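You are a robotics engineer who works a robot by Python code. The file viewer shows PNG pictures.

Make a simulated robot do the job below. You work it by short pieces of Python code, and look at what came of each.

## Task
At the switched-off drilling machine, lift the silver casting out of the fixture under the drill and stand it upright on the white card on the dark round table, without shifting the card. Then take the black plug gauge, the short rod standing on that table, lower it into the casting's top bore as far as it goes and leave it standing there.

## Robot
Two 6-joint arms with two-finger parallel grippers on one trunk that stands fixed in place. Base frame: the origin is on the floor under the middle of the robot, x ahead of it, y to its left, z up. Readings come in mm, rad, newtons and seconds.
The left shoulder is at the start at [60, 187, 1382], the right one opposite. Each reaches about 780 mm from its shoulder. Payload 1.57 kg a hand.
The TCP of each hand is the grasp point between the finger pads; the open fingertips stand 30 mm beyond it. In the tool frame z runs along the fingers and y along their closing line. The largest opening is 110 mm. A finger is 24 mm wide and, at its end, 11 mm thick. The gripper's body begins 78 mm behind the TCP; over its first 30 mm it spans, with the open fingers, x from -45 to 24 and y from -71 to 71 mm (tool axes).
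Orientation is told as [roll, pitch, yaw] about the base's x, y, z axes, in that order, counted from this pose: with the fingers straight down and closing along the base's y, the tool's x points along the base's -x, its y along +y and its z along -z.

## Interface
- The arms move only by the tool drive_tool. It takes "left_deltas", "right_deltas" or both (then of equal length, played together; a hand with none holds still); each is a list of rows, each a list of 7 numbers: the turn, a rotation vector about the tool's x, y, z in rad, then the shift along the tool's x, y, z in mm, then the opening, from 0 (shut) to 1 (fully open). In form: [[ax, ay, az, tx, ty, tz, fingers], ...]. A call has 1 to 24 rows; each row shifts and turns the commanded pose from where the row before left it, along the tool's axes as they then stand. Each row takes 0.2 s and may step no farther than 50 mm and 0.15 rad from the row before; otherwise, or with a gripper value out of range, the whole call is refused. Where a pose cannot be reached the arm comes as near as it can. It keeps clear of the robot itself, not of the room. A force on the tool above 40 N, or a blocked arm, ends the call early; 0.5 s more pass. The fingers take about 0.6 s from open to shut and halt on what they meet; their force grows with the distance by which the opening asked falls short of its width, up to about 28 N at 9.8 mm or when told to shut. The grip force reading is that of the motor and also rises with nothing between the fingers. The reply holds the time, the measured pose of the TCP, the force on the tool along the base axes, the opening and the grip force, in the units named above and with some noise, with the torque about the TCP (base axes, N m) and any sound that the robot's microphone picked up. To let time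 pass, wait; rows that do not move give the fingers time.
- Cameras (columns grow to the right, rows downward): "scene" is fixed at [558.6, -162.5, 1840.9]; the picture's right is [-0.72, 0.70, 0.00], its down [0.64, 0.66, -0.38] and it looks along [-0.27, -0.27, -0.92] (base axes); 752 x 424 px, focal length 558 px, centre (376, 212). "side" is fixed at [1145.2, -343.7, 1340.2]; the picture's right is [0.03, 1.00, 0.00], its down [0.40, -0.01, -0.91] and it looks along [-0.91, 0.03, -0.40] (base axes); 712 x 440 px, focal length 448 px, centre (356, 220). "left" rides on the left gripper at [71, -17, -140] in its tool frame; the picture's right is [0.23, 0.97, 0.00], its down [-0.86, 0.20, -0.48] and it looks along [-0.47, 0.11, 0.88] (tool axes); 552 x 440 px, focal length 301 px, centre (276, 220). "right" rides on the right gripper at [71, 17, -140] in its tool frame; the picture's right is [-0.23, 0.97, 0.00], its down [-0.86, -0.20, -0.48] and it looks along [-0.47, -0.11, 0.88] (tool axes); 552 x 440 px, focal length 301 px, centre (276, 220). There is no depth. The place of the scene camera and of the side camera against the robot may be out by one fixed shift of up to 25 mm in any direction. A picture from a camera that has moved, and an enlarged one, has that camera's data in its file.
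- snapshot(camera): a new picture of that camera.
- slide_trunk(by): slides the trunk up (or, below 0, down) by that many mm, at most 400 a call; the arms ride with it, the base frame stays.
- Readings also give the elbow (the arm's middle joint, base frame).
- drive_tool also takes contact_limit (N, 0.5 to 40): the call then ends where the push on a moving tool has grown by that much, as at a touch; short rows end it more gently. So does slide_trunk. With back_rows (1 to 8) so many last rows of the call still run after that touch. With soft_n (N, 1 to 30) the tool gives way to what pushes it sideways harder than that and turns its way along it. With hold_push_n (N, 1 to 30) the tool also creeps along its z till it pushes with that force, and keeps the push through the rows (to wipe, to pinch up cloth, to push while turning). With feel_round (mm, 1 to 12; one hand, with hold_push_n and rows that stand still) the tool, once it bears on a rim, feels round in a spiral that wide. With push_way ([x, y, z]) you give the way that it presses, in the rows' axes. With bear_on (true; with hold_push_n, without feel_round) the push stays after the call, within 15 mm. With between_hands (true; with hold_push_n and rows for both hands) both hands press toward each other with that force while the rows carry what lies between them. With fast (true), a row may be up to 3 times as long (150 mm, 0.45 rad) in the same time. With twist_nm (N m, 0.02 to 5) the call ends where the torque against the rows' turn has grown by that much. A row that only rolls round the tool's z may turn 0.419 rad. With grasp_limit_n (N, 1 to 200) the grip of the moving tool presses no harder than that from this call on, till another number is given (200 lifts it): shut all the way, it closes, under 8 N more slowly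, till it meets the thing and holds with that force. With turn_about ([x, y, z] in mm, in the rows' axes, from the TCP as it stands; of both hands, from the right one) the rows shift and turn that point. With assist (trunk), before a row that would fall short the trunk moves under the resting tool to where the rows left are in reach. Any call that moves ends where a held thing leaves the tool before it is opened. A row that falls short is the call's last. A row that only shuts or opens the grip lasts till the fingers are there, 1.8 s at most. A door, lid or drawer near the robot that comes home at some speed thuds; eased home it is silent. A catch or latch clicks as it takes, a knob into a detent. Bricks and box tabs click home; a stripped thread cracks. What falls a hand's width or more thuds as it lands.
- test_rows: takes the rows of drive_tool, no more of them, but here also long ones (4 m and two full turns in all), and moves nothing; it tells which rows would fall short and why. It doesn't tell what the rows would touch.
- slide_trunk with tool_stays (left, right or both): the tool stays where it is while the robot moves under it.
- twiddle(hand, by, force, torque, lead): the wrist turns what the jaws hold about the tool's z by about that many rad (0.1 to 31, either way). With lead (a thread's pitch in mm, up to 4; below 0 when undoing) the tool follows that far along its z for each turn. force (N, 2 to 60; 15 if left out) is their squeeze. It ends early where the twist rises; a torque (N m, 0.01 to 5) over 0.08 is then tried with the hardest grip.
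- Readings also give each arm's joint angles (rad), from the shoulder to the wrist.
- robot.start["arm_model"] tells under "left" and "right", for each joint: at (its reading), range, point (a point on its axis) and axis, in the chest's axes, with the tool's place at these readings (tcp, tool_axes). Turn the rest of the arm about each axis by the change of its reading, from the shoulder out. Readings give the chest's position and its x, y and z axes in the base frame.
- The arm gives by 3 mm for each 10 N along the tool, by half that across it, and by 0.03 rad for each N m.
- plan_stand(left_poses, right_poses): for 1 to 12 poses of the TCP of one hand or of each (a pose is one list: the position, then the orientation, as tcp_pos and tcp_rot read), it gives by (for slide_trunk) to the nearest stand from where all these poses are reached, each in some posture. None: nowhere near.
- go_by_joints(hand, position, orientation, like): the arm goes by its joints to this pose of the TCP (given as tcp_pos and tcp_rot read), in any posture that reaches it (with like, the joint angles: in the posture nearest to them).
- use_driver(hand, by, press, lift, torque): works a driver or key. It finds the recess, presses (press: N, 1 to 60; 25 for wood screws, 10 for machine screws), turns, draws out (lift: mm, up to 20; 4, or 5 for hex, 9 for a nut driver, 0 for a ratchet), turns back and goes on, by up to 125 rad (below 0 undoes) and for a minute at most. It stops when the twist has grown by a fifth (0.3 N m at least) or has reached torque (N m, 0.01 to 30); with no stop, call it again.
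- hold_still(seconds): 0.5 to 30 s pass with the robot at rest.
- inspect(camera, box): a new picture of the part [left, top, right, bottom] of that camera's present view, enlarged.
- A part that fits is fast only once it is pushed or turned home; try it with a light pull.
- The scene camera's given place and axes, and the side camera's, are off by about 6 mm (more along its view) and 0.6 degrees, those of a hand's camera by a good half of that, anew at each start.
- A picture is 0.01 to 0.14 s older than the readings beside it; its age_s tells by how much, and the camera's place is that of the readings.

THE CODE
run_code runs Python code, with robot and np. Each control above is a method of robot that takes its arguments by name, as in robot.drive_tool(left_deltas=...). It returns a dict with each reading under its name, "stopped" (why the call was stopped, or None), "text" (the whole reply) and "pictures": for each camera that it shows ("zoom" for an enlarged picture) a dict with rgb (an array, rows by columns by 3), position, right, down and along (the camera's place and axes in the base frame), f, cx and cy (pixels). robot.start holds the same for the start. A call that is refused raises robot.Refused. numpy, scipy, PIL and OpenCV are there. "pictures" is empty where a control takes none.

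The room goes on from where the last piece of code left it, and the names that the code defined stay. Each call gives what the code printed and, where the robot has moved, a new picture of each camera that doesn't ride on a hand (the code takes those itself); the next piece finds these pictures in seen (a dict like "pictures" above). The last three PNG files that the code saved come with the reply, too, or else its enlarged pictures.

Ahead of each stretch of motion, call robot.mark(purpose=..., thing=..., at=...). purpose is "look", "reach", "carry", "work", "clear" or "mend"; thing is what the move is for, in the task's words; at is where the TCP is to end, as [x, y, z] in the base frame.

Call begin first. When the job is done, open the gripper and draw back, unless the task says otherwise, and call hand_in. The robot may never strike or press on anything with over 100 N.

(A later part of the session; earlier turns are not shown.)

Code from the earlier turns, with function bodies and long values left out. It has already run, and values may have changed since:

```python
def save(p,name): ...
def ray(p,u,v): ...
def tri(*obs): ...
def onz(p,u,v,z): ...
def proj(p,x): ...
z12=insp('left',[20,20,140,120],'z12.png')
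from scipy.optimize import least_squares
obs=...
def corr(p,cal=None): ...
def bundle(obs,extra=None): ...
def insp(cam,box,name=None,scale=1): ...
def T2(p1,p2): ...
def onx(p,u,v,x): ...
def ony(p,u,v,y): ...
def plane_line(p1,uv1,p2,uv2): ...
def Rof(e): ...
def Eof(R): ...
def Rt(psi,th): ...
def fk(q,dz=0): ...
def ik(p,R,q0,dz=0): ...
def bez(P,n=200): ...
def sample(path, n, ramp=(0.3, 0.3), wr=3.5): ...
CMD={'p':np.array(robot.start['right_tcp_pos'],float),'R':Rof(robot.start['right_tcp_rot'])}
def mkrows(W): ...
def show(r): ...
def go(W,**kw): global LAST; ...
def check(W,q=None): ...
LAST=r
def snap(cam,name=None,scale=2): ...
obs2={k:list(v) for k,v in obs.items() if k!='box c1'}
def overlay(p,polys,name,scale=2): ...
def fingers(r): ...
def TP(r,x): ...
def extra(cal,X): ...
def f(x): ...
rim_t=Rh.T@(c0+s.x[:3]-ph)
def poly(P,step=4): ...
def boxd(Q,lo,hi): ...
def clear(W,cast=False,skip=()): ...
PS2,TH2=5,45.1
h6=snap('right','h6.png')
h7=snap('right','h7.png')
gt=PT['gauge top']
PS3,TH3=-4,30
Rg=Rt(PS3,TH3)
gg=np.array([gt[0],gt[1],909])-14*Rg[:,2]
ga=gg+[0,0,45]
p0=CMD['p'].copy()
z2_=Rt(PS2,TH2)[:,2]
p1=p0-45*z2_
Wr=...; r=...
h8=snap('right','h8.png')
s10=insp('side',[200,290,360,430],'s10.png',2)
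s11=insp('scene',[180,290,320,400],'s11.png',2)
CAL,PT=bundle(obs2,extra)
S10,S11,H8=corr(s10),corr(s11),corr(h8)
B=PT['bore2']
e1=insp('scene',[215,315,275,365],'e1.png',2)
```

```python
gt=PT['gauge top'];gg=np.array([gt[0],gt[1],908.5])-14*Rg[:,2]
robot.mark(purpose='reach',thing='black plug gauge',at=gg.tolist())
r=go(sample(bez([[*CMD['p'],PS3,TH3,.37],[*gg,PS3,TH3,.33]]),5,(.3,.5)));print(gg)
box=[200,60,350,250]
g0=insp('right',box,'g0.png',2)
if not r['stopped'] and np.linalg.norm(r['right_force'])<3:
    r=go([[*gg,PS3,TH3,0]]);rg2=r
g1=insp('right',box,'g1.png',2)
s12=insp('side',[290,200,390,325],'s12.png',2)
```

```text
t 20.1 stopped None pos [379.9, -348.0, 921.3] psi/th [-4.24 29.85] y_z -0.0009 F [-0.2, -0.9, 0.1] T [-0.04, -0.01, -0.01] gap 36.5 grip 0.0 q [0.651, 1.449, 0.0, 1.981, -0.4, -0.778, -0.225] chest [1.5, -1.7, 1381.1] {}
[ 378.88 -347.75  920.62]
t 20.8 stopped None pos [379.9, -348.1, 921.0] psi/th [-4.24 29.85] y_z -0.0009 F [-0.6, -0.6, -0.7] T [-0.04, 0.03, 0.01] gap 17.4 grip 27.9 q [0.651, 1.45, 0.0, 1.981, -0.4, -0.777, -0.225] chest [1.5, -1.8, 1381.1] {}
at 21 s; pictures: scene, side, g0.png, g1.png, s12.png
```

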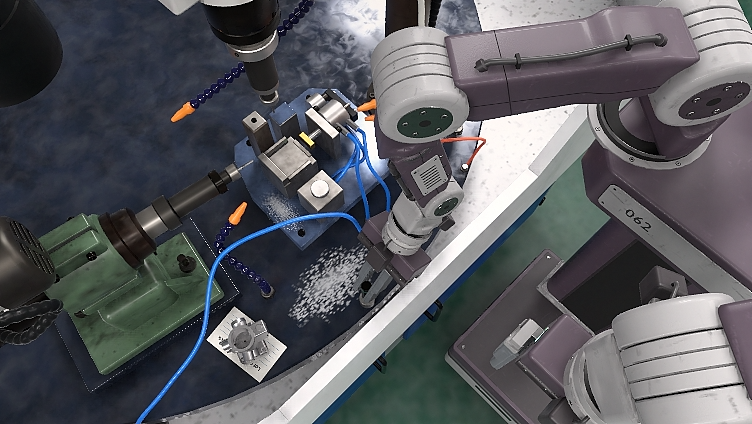

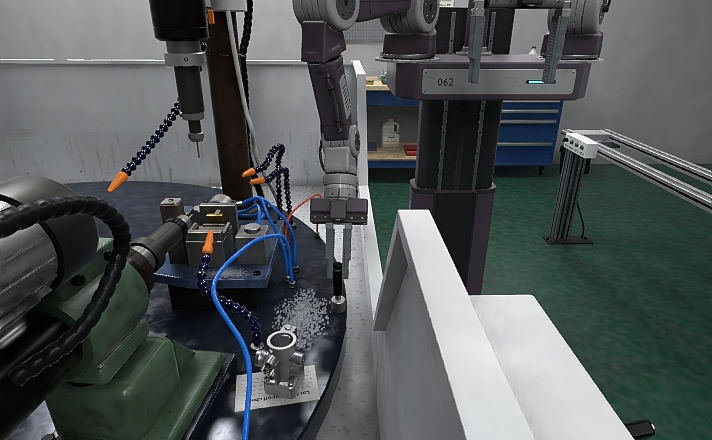

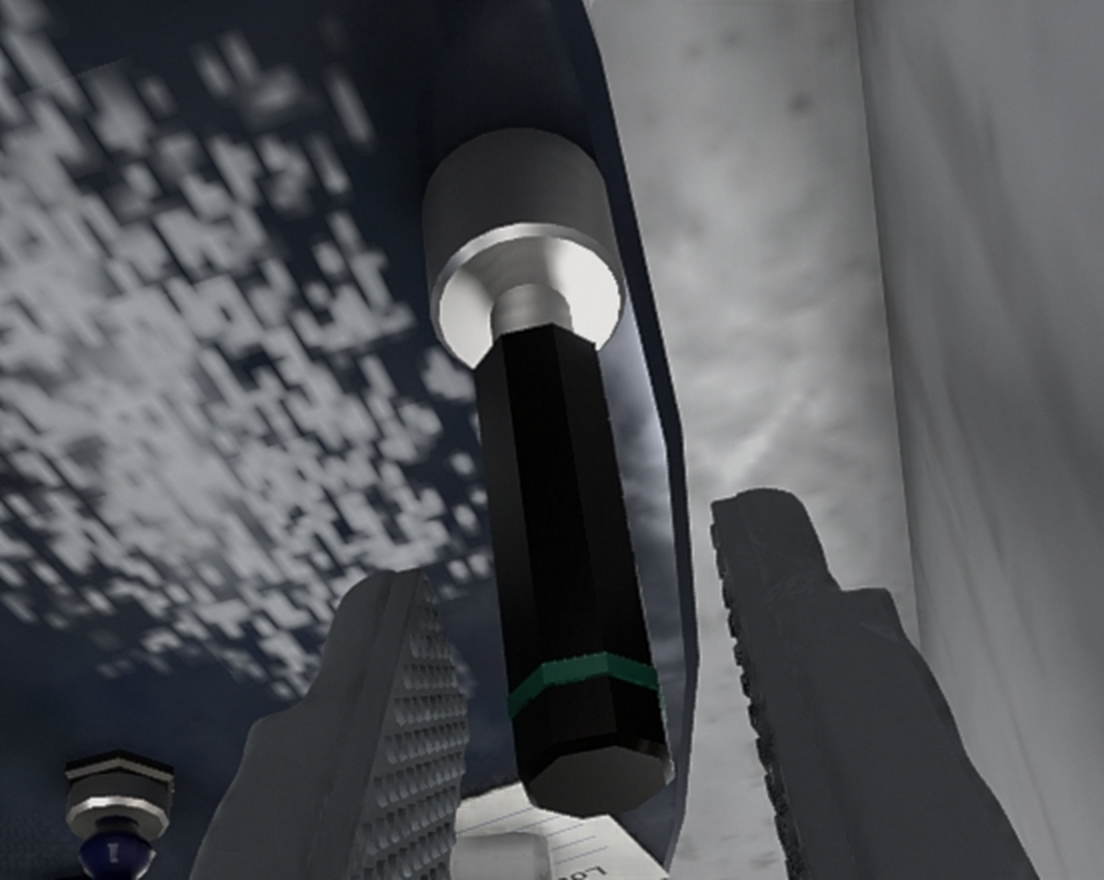

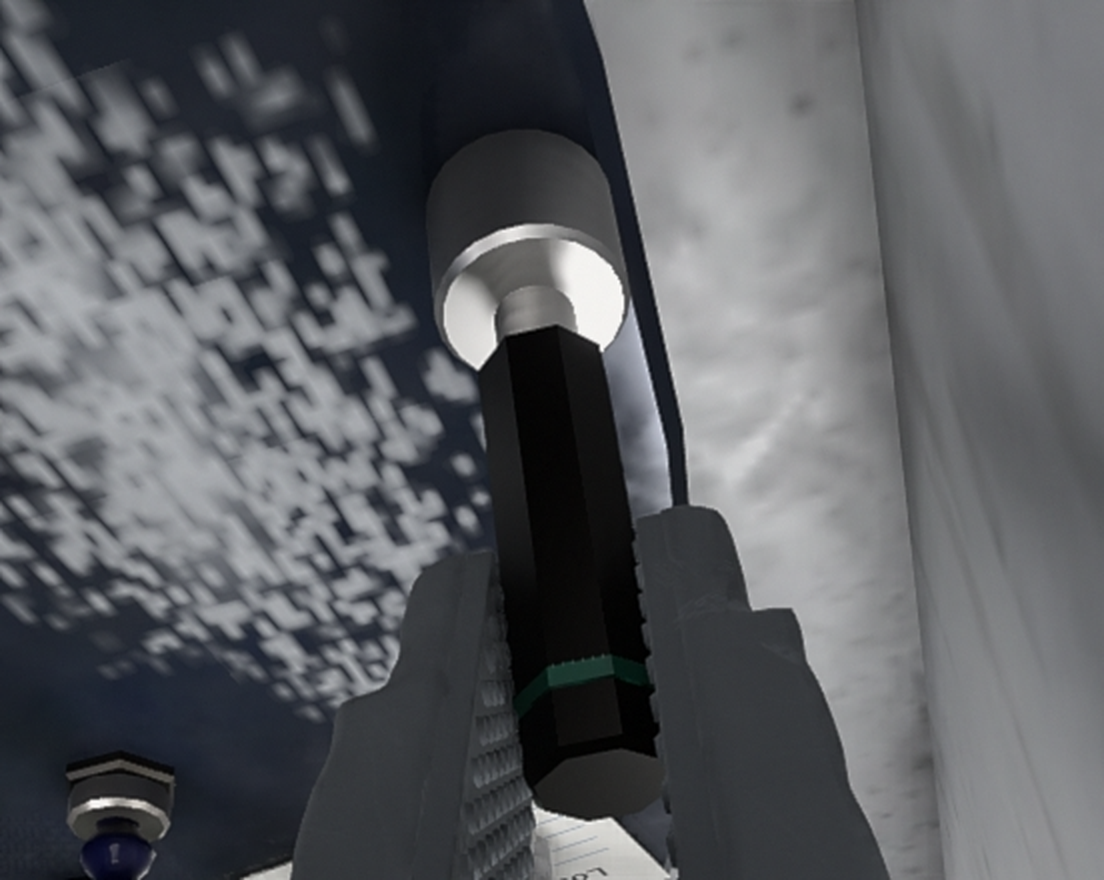

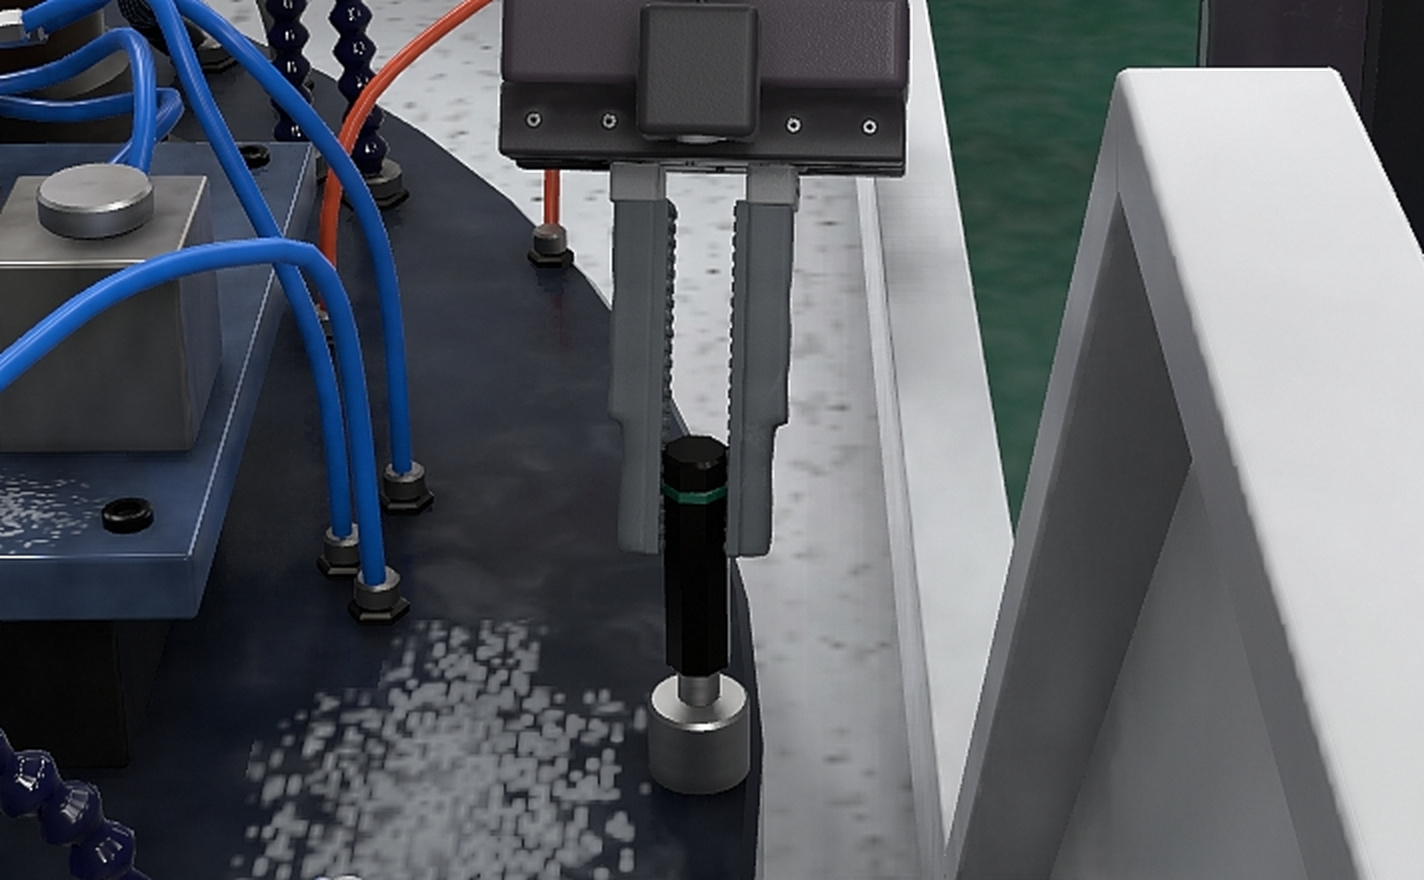

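```python
Rh=Rof(rg2['right_tcp_rot']);ph=np.array(rg2['right_tcp_pos'])
bot_t=Rh.T@(np.array([gt[0],gt[1]+.4,820.3])-ph);ax_t=Rh.T@[0,0,1];print(bot_t,ax_t)
B=np.array([595.8,-431.0,911.9])
ov=B+[0,0,10]-Rg@bot_t;print(ov)
Wg=sample(bez([[*gg,PS3,TH3,0],[gg[0],gg[1]-3,1000,PS3,TH3,0],[440,-385,1060,PS3,TH3,0],[560,-425,1075,PS3,TH3,0],[ov[0],ov[1],1060,PS3,TH3,0],[*ov,PS3,TH3,0]]),17,(.25,.55))
clear(Wg,skip=('gauge',));check(Wg)
```

```text
[44.98  0.78 90.29] [-0.5  -0.   -0.87]
[ 589.57 -431.34 1022.58]
[ 379.  -348.   925.6   -4.    30.     0. ] {'wall': ('fing', 11)}
[ 380.3 -349.2  939.3   -4.    30.     0. ] {'wall': ('fing', 12)}
[ 385.3 -352.3  959.2   -4.    30.     0. ] {'wall': ('fing', 16)}
[ 395.7 -357.9  981.1   -4.    30.     0. ] {'wall': ('fing', 23)}
[ 410.8 -365.3 1000.9   -4.    30.     0. ] {'wall': ('fing', 32)}
[ 429.  -373.5 1017.5   -4.    30.     0. ] {}
[ 449.5 -382.2 1031.1   -4.    30.     0. ] {}
[ 471.4 -391.  1041.8   -4.    30.     0. ] {}
[ 494.2 -399.7 1049.8   -4.    30.     0. ] {}
[ 517. -408. 1055.   -4.   30.    0.] {}
[ 538.7 -415.6 1057.    -4.    30.     0. ] {}
[ 558.3 -422.1 1055.7   -4.    30.     0. ] {}
[ 574.5 -427.1 1050.4   -4.    30.     0. ] {}
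[ 584.9 -430.1 1041.    -4.    30.     0. ] {}
[ 588.8 -431.2 1031.3   -4.    30.     0. ] {}
[ 589.5 -431.3 1024.8   -4.    30.     0. ] {}
[ 589.6 -431.3 1022.6   -4.    30.     0. ] {}
max step 25.995981775436647 3.396619946459333e-16
[ 379.  -348.   925.6   -4.    30.     0. ] [ 0.66  1.44  0.    1.99 -0.41 -0.77 -0.22] 0.0 cam [ 249. -322. 1011.]
[ 380.3 -349.2  939.3   -4.    30.     0. ] [ 0.66  1.39  0.    2.03 -0.41 -0.76 -0.22] 0.0 cam [ 250. -323. 1025.]
[ 385.3 -352.3  959.2   -4.    30.     0. ] [ 0.66  1.31  0.    2.07 -0.43 -0.74 -0.2 ] 0.0 cam [ 255. -326. 1045.]
[ 395.7 -357.9  981.1   -4.    30.     0. ] [ 0.65  1.23  0.    2.09 -0.45 -0.68 -0.16] 0.0 cam [ 266. -332. 1067.]
[ 410.8 -365.3 1000.9   -4.    30.     0. ] [ 0.64  1.16  0.    2.07 -0.49 -0.6  -0.09] 0.0 cam [ 281. -339. 1087.]
[ 429.  -373.5 1017.5   -4.    30.     0. ] [ 0.62  1.11  0.    2.03 -0.56 -0.52  0.  ] 0.0 cam [ 299. -347. 1103.]
[ 449.5 -382.2 1031.1   -4.    30.     0. ] [ 0.61  1.07  0.    1.96 -0.65 -0.44  0.13] 0.0 cam [ 319. -356. 1117.]
[ 471.4 -391.  1041.8   -4.    30.     0. ] [ 0.59  1.06  0.    1.87 -0.79 -0.36  0.29] 0.0 cam [ 341. -365. 1128.]
[ 494.2 -399.7 1049.8   -4.    30.     0. ] [ 0.58  1.07  0.    1.77 -1.   -0.29  0.53] 0.0 cam [ 364. -374. 1136.]
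[ 517. -408. 1055.   -4.   30.    0.] [ 0.57  1.09  0.    1.65 -1.29 -0.25  0.84] 0.0 cam [ 387. -382. 1141.]
[ 538.7 -415.6 1057.    -4.    30.     0. ] [ 0.55  1.13  0.    1.53 -1.63 -0.23  1.21] 0.0 cam [ 409. -389. 1143.]
[ 558.3 -422.1 1055.7   -4.    30.     0. ] [ 0.54  1.18  0.    1.4  -1.94 -0.25  1.54] 0.0 cam [ 428. -396. 1141.]
[ 574.5 -427.1 1050.4   -4.    30.     0. ] [ 0.53  1.24  0.    1.28 -2.16 -0.27  1.77] 0.0 cam [ 445. -401. 1136.]
[ 584.9 -430.1 1041.    -4.    30.     0. ] [ 0.53  1.29  0.    1.18 -2.28 -0.29  1.89] 0.0 cam [ 455. -404. 1127.]
[ 588.8 -431.2 1031.3   -4.    30.     0. ] [ 0.53  1.34  0.    1.12 -2.31 -0.3   1.93] 0.0 cam [ 459. -405. 1117.]
[ 589.5 -431.3 1024.8   -4.    30.     0. ] [ 0.52  1.36  0.    1.1  -2.31 -0.3   1.93] 0.0 cam [ 460. -405. 1111.]
[ 589.6 -431.3 1022.6   -4.    30.     0. ] [ 0.52  1.37  0.    1.09 -2.31 -0.3   1.93] 0.0 cam [ 460. -405. 1108.]
every row is in reach
at 21 s; pictures: scene, side
```

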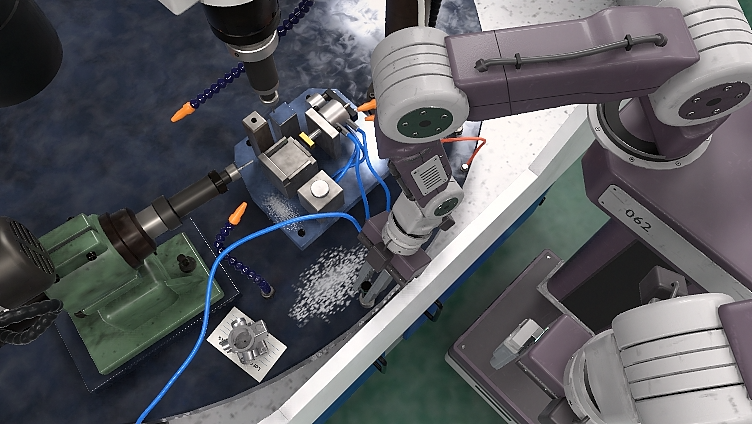

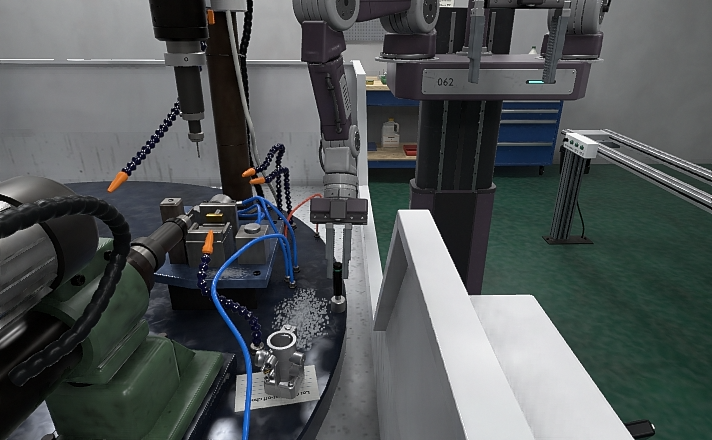

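```python
robot.mark(purpose='carry',thing='black plug gauge',at=(ov-[0,0,37.5]).tolist())
Wg=sample(bez([[*gg,PS3,TH3,0],[gg[0],gg[1]-3,1000,PS3,TH3,0],[440,-385,1060,PS3,TH3,0],[560,-425,1075,PS3,TH3,0],[ov[0],ov[1],1060,PS3,TH3,0],[*ov,PS3,TH3,0]]),18,(.25,.55))
r=go(Wg)
g2=insp('right',[190,30,350,250],'g2.png',2)
s13=insp('side',[240,255,330,375],'s13.png',2)
s14=insp('scene',[195,300,285,375],'s14.png',2)
Rh=Rof(r['right_tcp_rot']);print('bottom',np.array(r['right_tcp_pos'])+Rh@bot_t,Rh@ax_t*100,B)
```

```text
t 24.8 stopped None pos [590.8, -432.5, 1021.9] psi/th [-3.9  30.14] y_z 0.0009 F [0.8, -0.4, -2.3] T [0.01, 0.02, 0.01] gap 16.9 grip 28.1 q [0.524, 1.354, 0.0, 1.115, -2.258, -0.291, 1.881] chest [3.1, -1.5, 1383.3] {}
bottom [ 597.28 -432.09  921.23] [ -0.51  -0.14 100.  ] [ 595.8 -431.   911.9]
at 25 s; pictures: scene, side, g2.png, s13.png, s14.png
```

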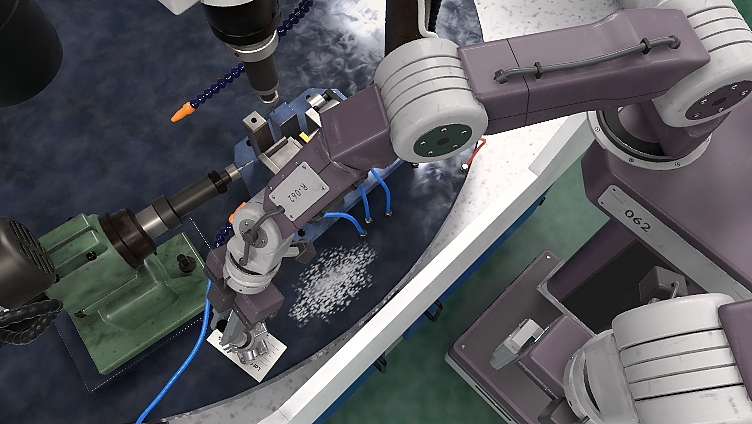

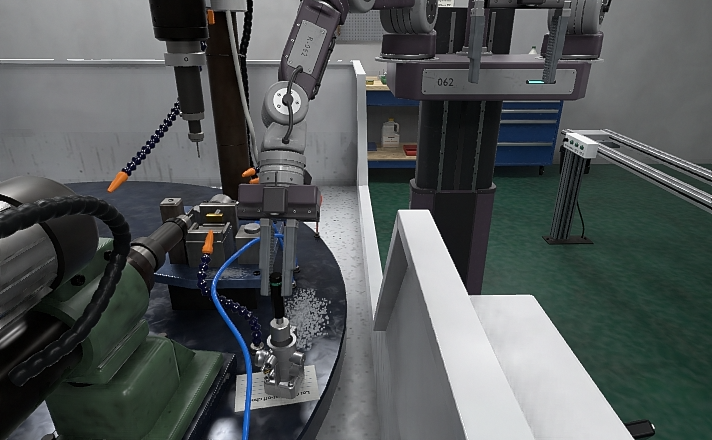

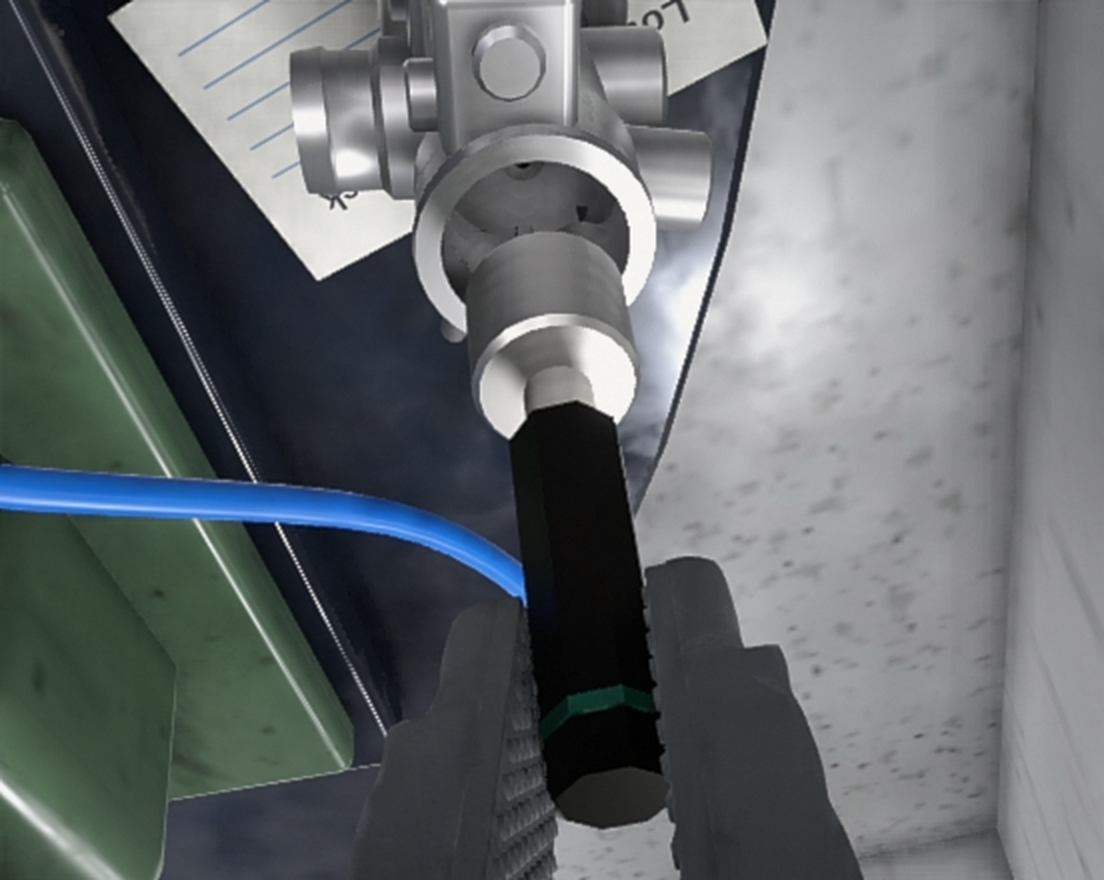

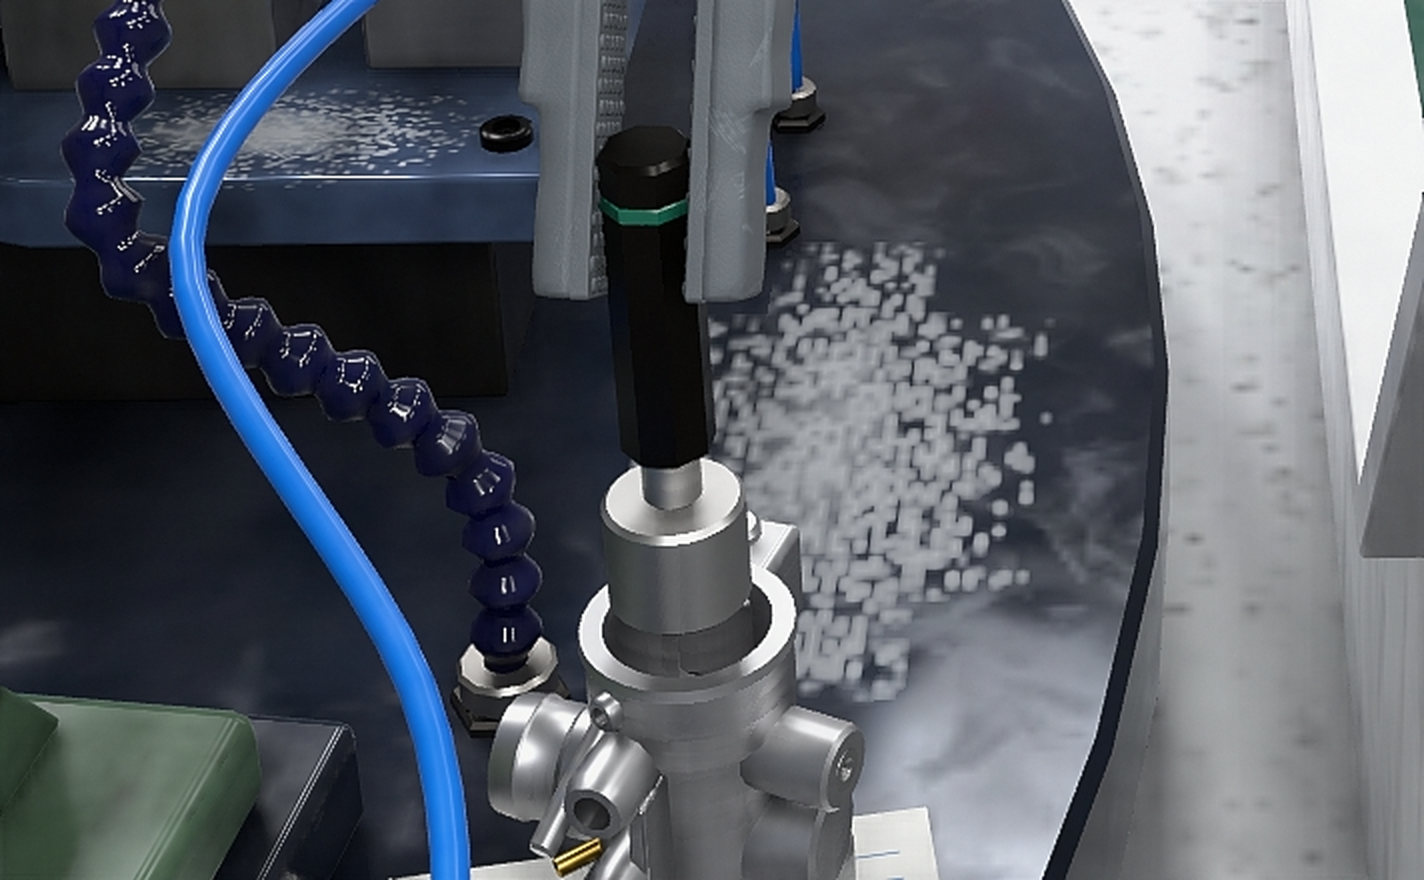

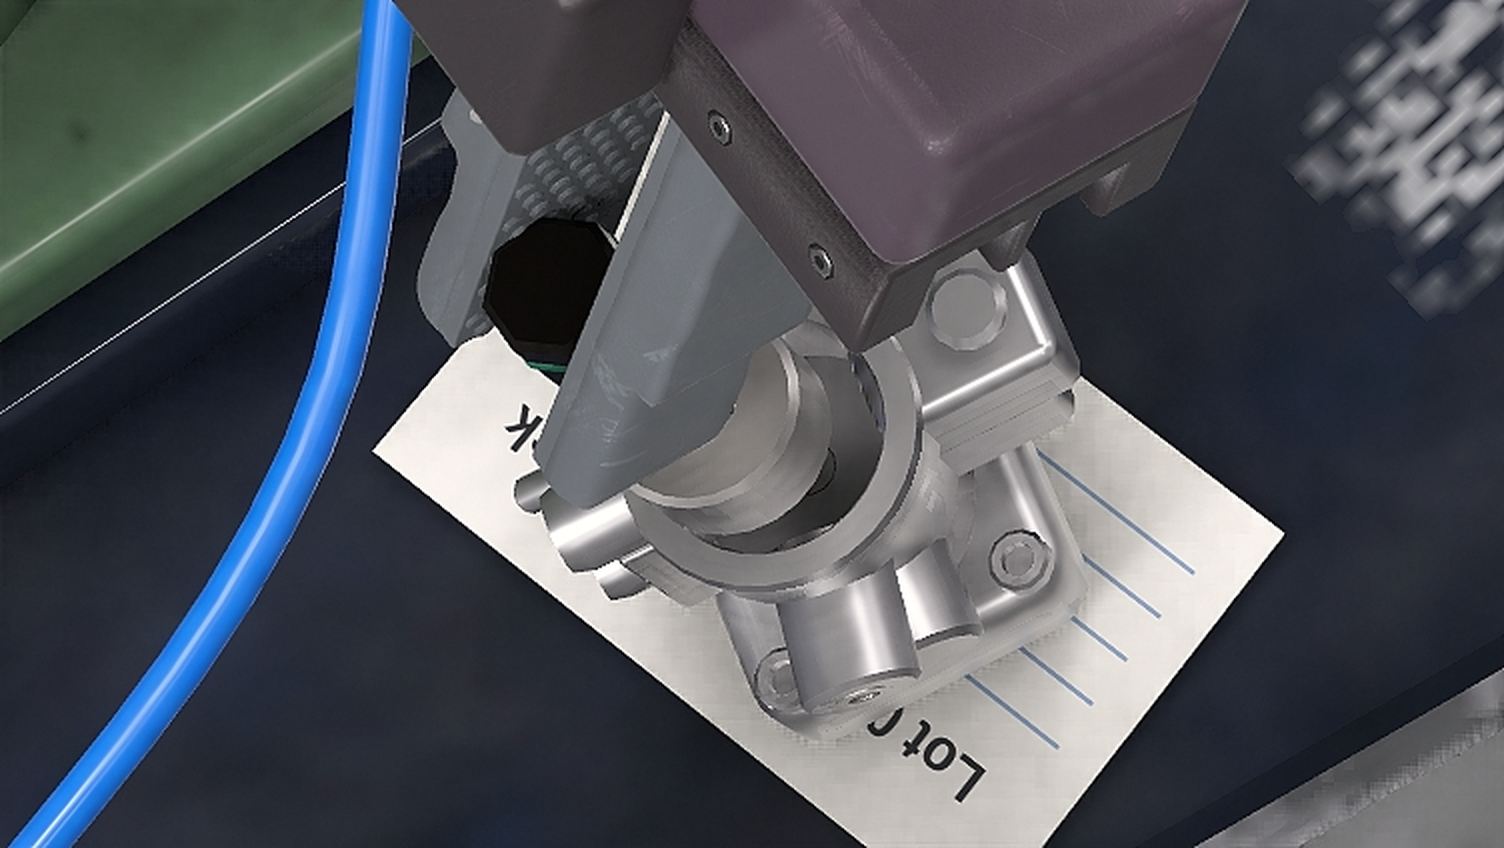

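```python
G2,S13,S14,E1=corr(g2),corr(s13),corr(s14),corr(e1)
def fitc(pts,x0):
    f=lambda x:[np.linalg.norm(onz(P,u/2,v/2,x[2])[:2]-x[:2])-x[3] for P,u,v in pts]
    s=least_squares(f,x0);print(s.x,s.fun.round(1));return s.x
rim=fitc([(G2,413,250),(G2,655,225),(G2,535,135),(G2,447,168),(G2,620,167),(G2,440,310),(S13,580,632),(S13,796,612),(S13,685,690),(E1,467,410),(E1,700,173),(E1,910,385),(E1,680,626)],[*B,21.8])
ht=fitc([(G2,472,385),(G2,637,375),(G2,555,315),(G2,497,335),(G2,612,330),(S13,601,508),(S13,746,496),(S13,672,547),(S14,803,405),(S14,690,507),(S14,770,472),(S14,781,338)],[597,-432,940,14.2])
hb=fitc([(G2,545,232),(G2,490,255),(G2,600,250),(S13,680,633),(S13,628,620),(S13,735,612),(S14,832,425),(S14,720,535),(S14,798,500)],[597,-432,921,14.2])
print('top',tri((S13,645/2,147/2),(S14,555/2,282/2),(G2,612/2,798/2)))
```

```text
[ 595.66 -430.2   912.14   22.02] [-0.3  1.   0.3  0.4  0.2 -0.9  0.6 -0.6 -0.3  0.4  0.2 -1.1 -0. ]
[ 598.96 -430.83  944.28   14.38] [-0.7  0.6  0.1 -0.   0.5  0.7 -0.5  0.   0.1 -0.3 -0.3 -0.1]
[ 598.76 -430.6   922.83   14.12] [ 0.4 -0.4  0.8  0.1  0.1 -0.5 -0.3  0.3 -0.6]
top (array([ 598.69, -431.41, 1027.11]), array([0.46, 0.34, 0.76]))
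at 25 s; pictures: none, as the robot has not moved
```

```python
sh=np.array([-2.7,.6,0]);z_start=LAST['right_tcp_pos'][2]
W=[[*(ov+sh*.6-[0,0,2]),PS3,TH3,0],[*(ov+sh-[0,0,5]),PS3,TH3,0]]+[[*(ov+sh-[0,0,d]),PS3,TH3,0] for d in [8,11,14,18,22,26,30,33,35,36.3,37.5,38.7,39.9,41.1,42.3]]
r=go(W,contact_limit=3.5)
print('sunk',z_start-r['right_tcp_pos'][2])
g3=insp('right',[190,30,350,250],'g3.png',2)
s15=insp('side',[220,275,350,425],'s15.png',2)
s16=insp('scene',[180,290,320,400],'s16.png',2)
```

```text
t 28.7 stopped stopped in row 17 (right hand): the force on the tool changed by as much as was asked; the commanded pose now lies on the row's line, as far along as the tool got pos [585.9, -430.2, 985.0] psi/th [-3.9  30.08] y_z 0.0009 F [-0.1, -0.7, -0.7] T [-0.03, 0.02, 0.02] gap 16.9 grip 28.3 q [0.525, 1.471, 0.0, 1.025, -2.192, -0.276, 1.81] chest [3.1, -1.5, 1383.2] {}
sunk 36.89999999999998
at 29 s; pictures: scene, side, g3.png, s15.png, s16.png
```

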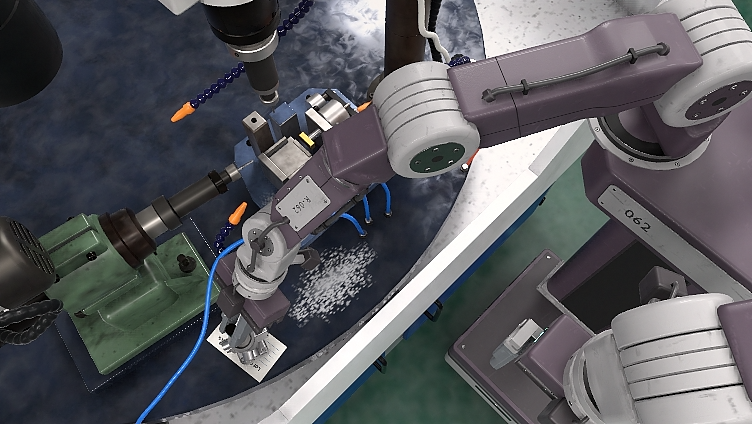

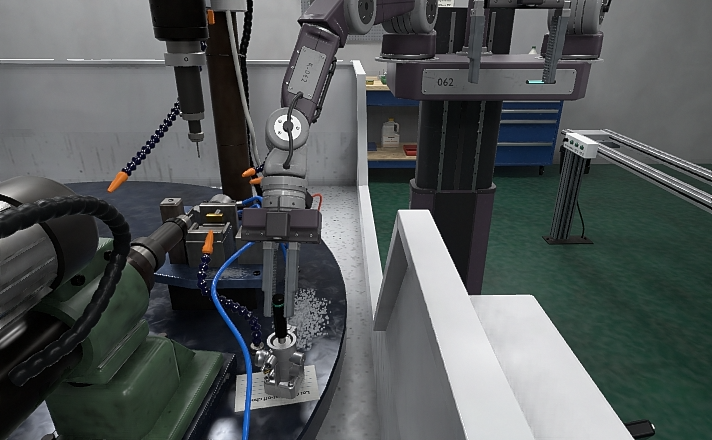

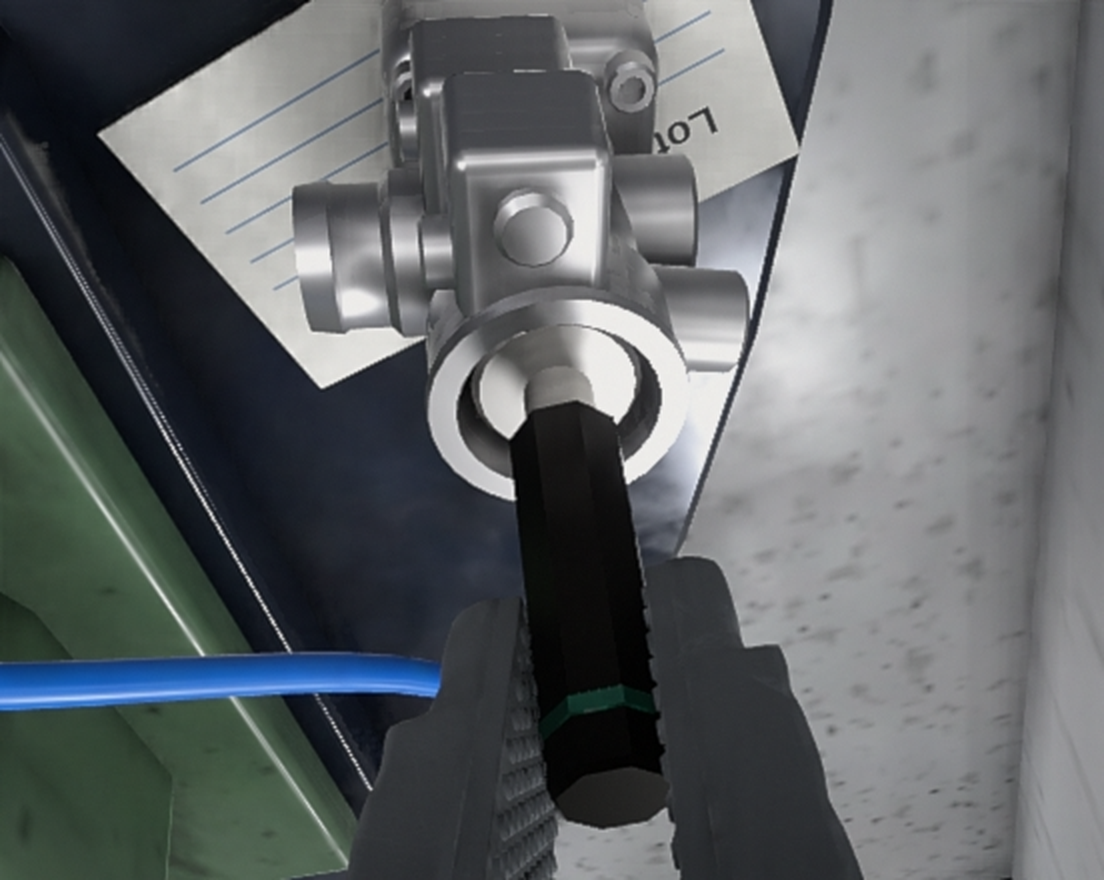

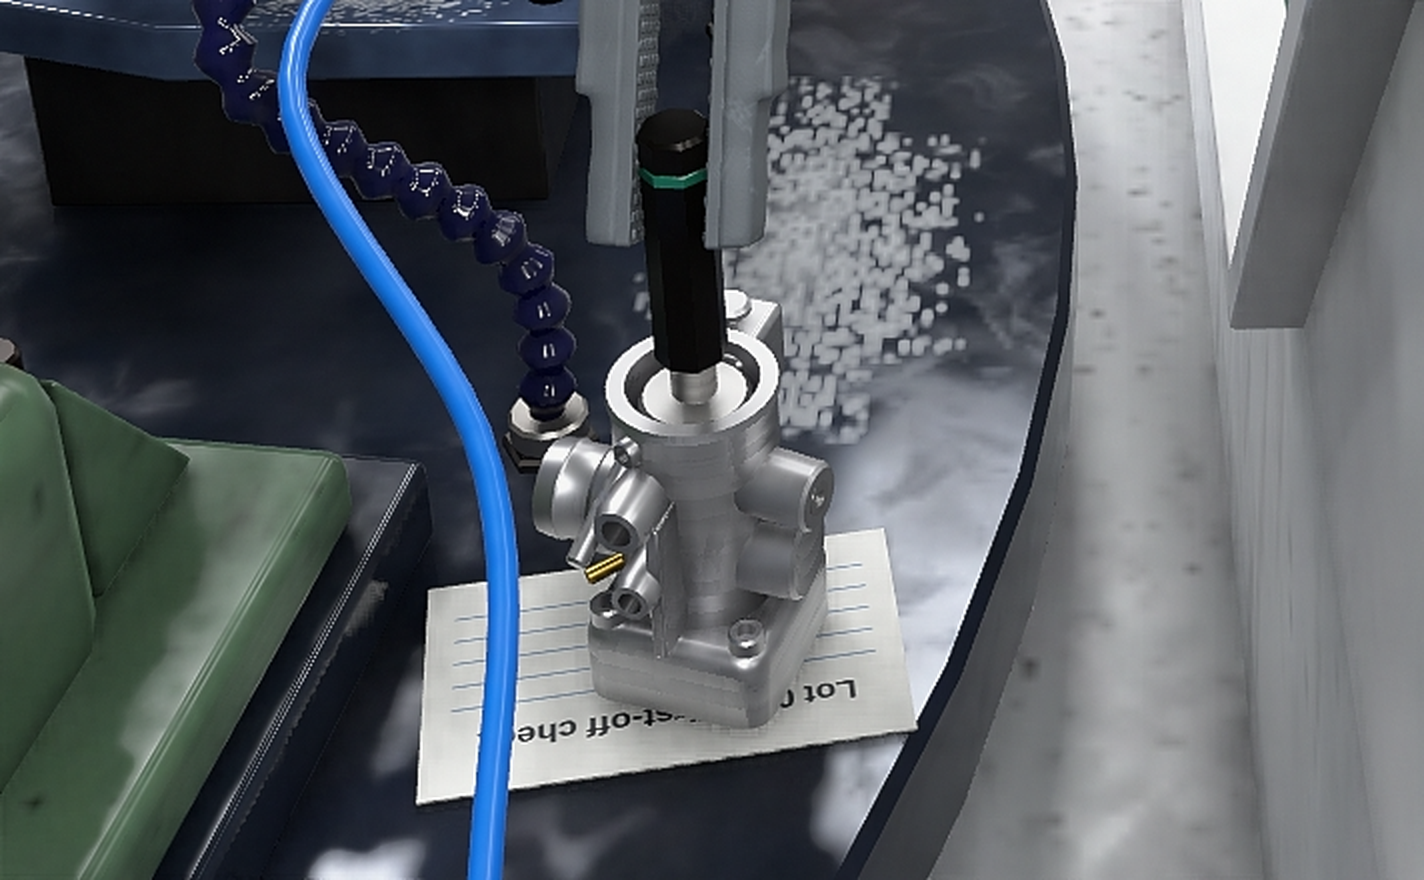

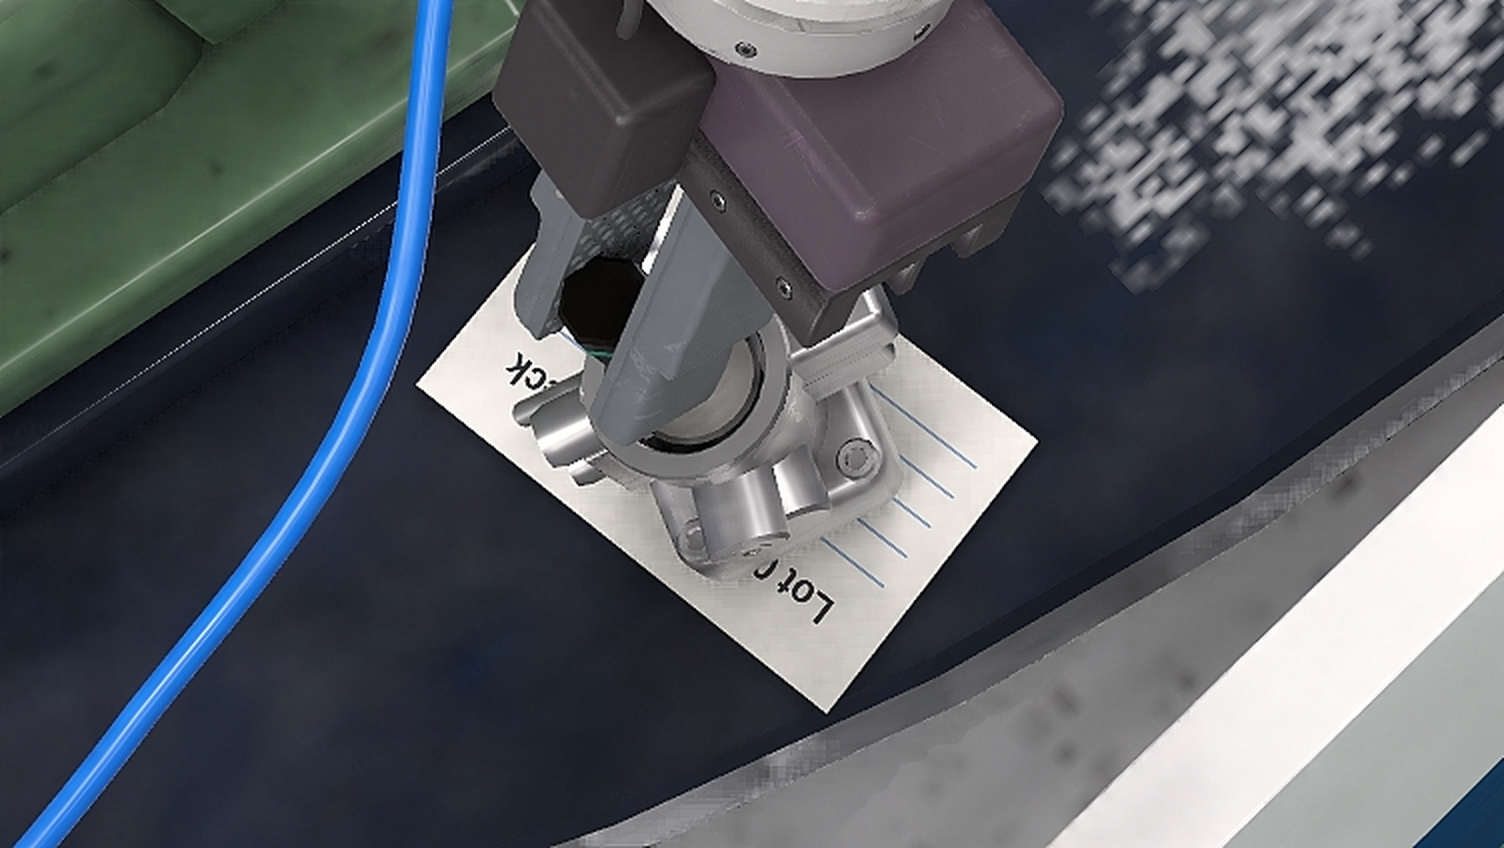

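```python
CMD['R']=Rg.copy();p0=CMD['p'].copy();pe=p0-130*Rg[:,2]
robot.mark(purpose='clear',thing='black plug gauge',at=pe.tolist())
W=sample(bez([[*p0,PS3,TH3,.45],[*pe,PS3,TH3,1]]),8,(.4,.4))
r=go([[*p0,PS3,TH3,.45]]+W.tolist())
g4=snap('right','g4.png')
s17=insp('side',[220,275,350,425],'s17.png',2)
s18=insp('scene',[180,290,320,400],'s18.png',2)
```

```text
t 31.2 stopped None pos [522.1, -427.4, 1098.1] psi/th [-3.95 29.91] y_z 0.0026 F [-0.1, 0.3, -0.5] T [0.0, 0.01, 0.01] gap 107.9 grip 0.0 q [0.595, 0.988, 0.0, 1.641, -1.759, -0.258, 1.306] chest [1.3, -2.7, 1381.9] {}
at 31 s; pictures: scene, side, g4.png, s17.png, s18.png
```

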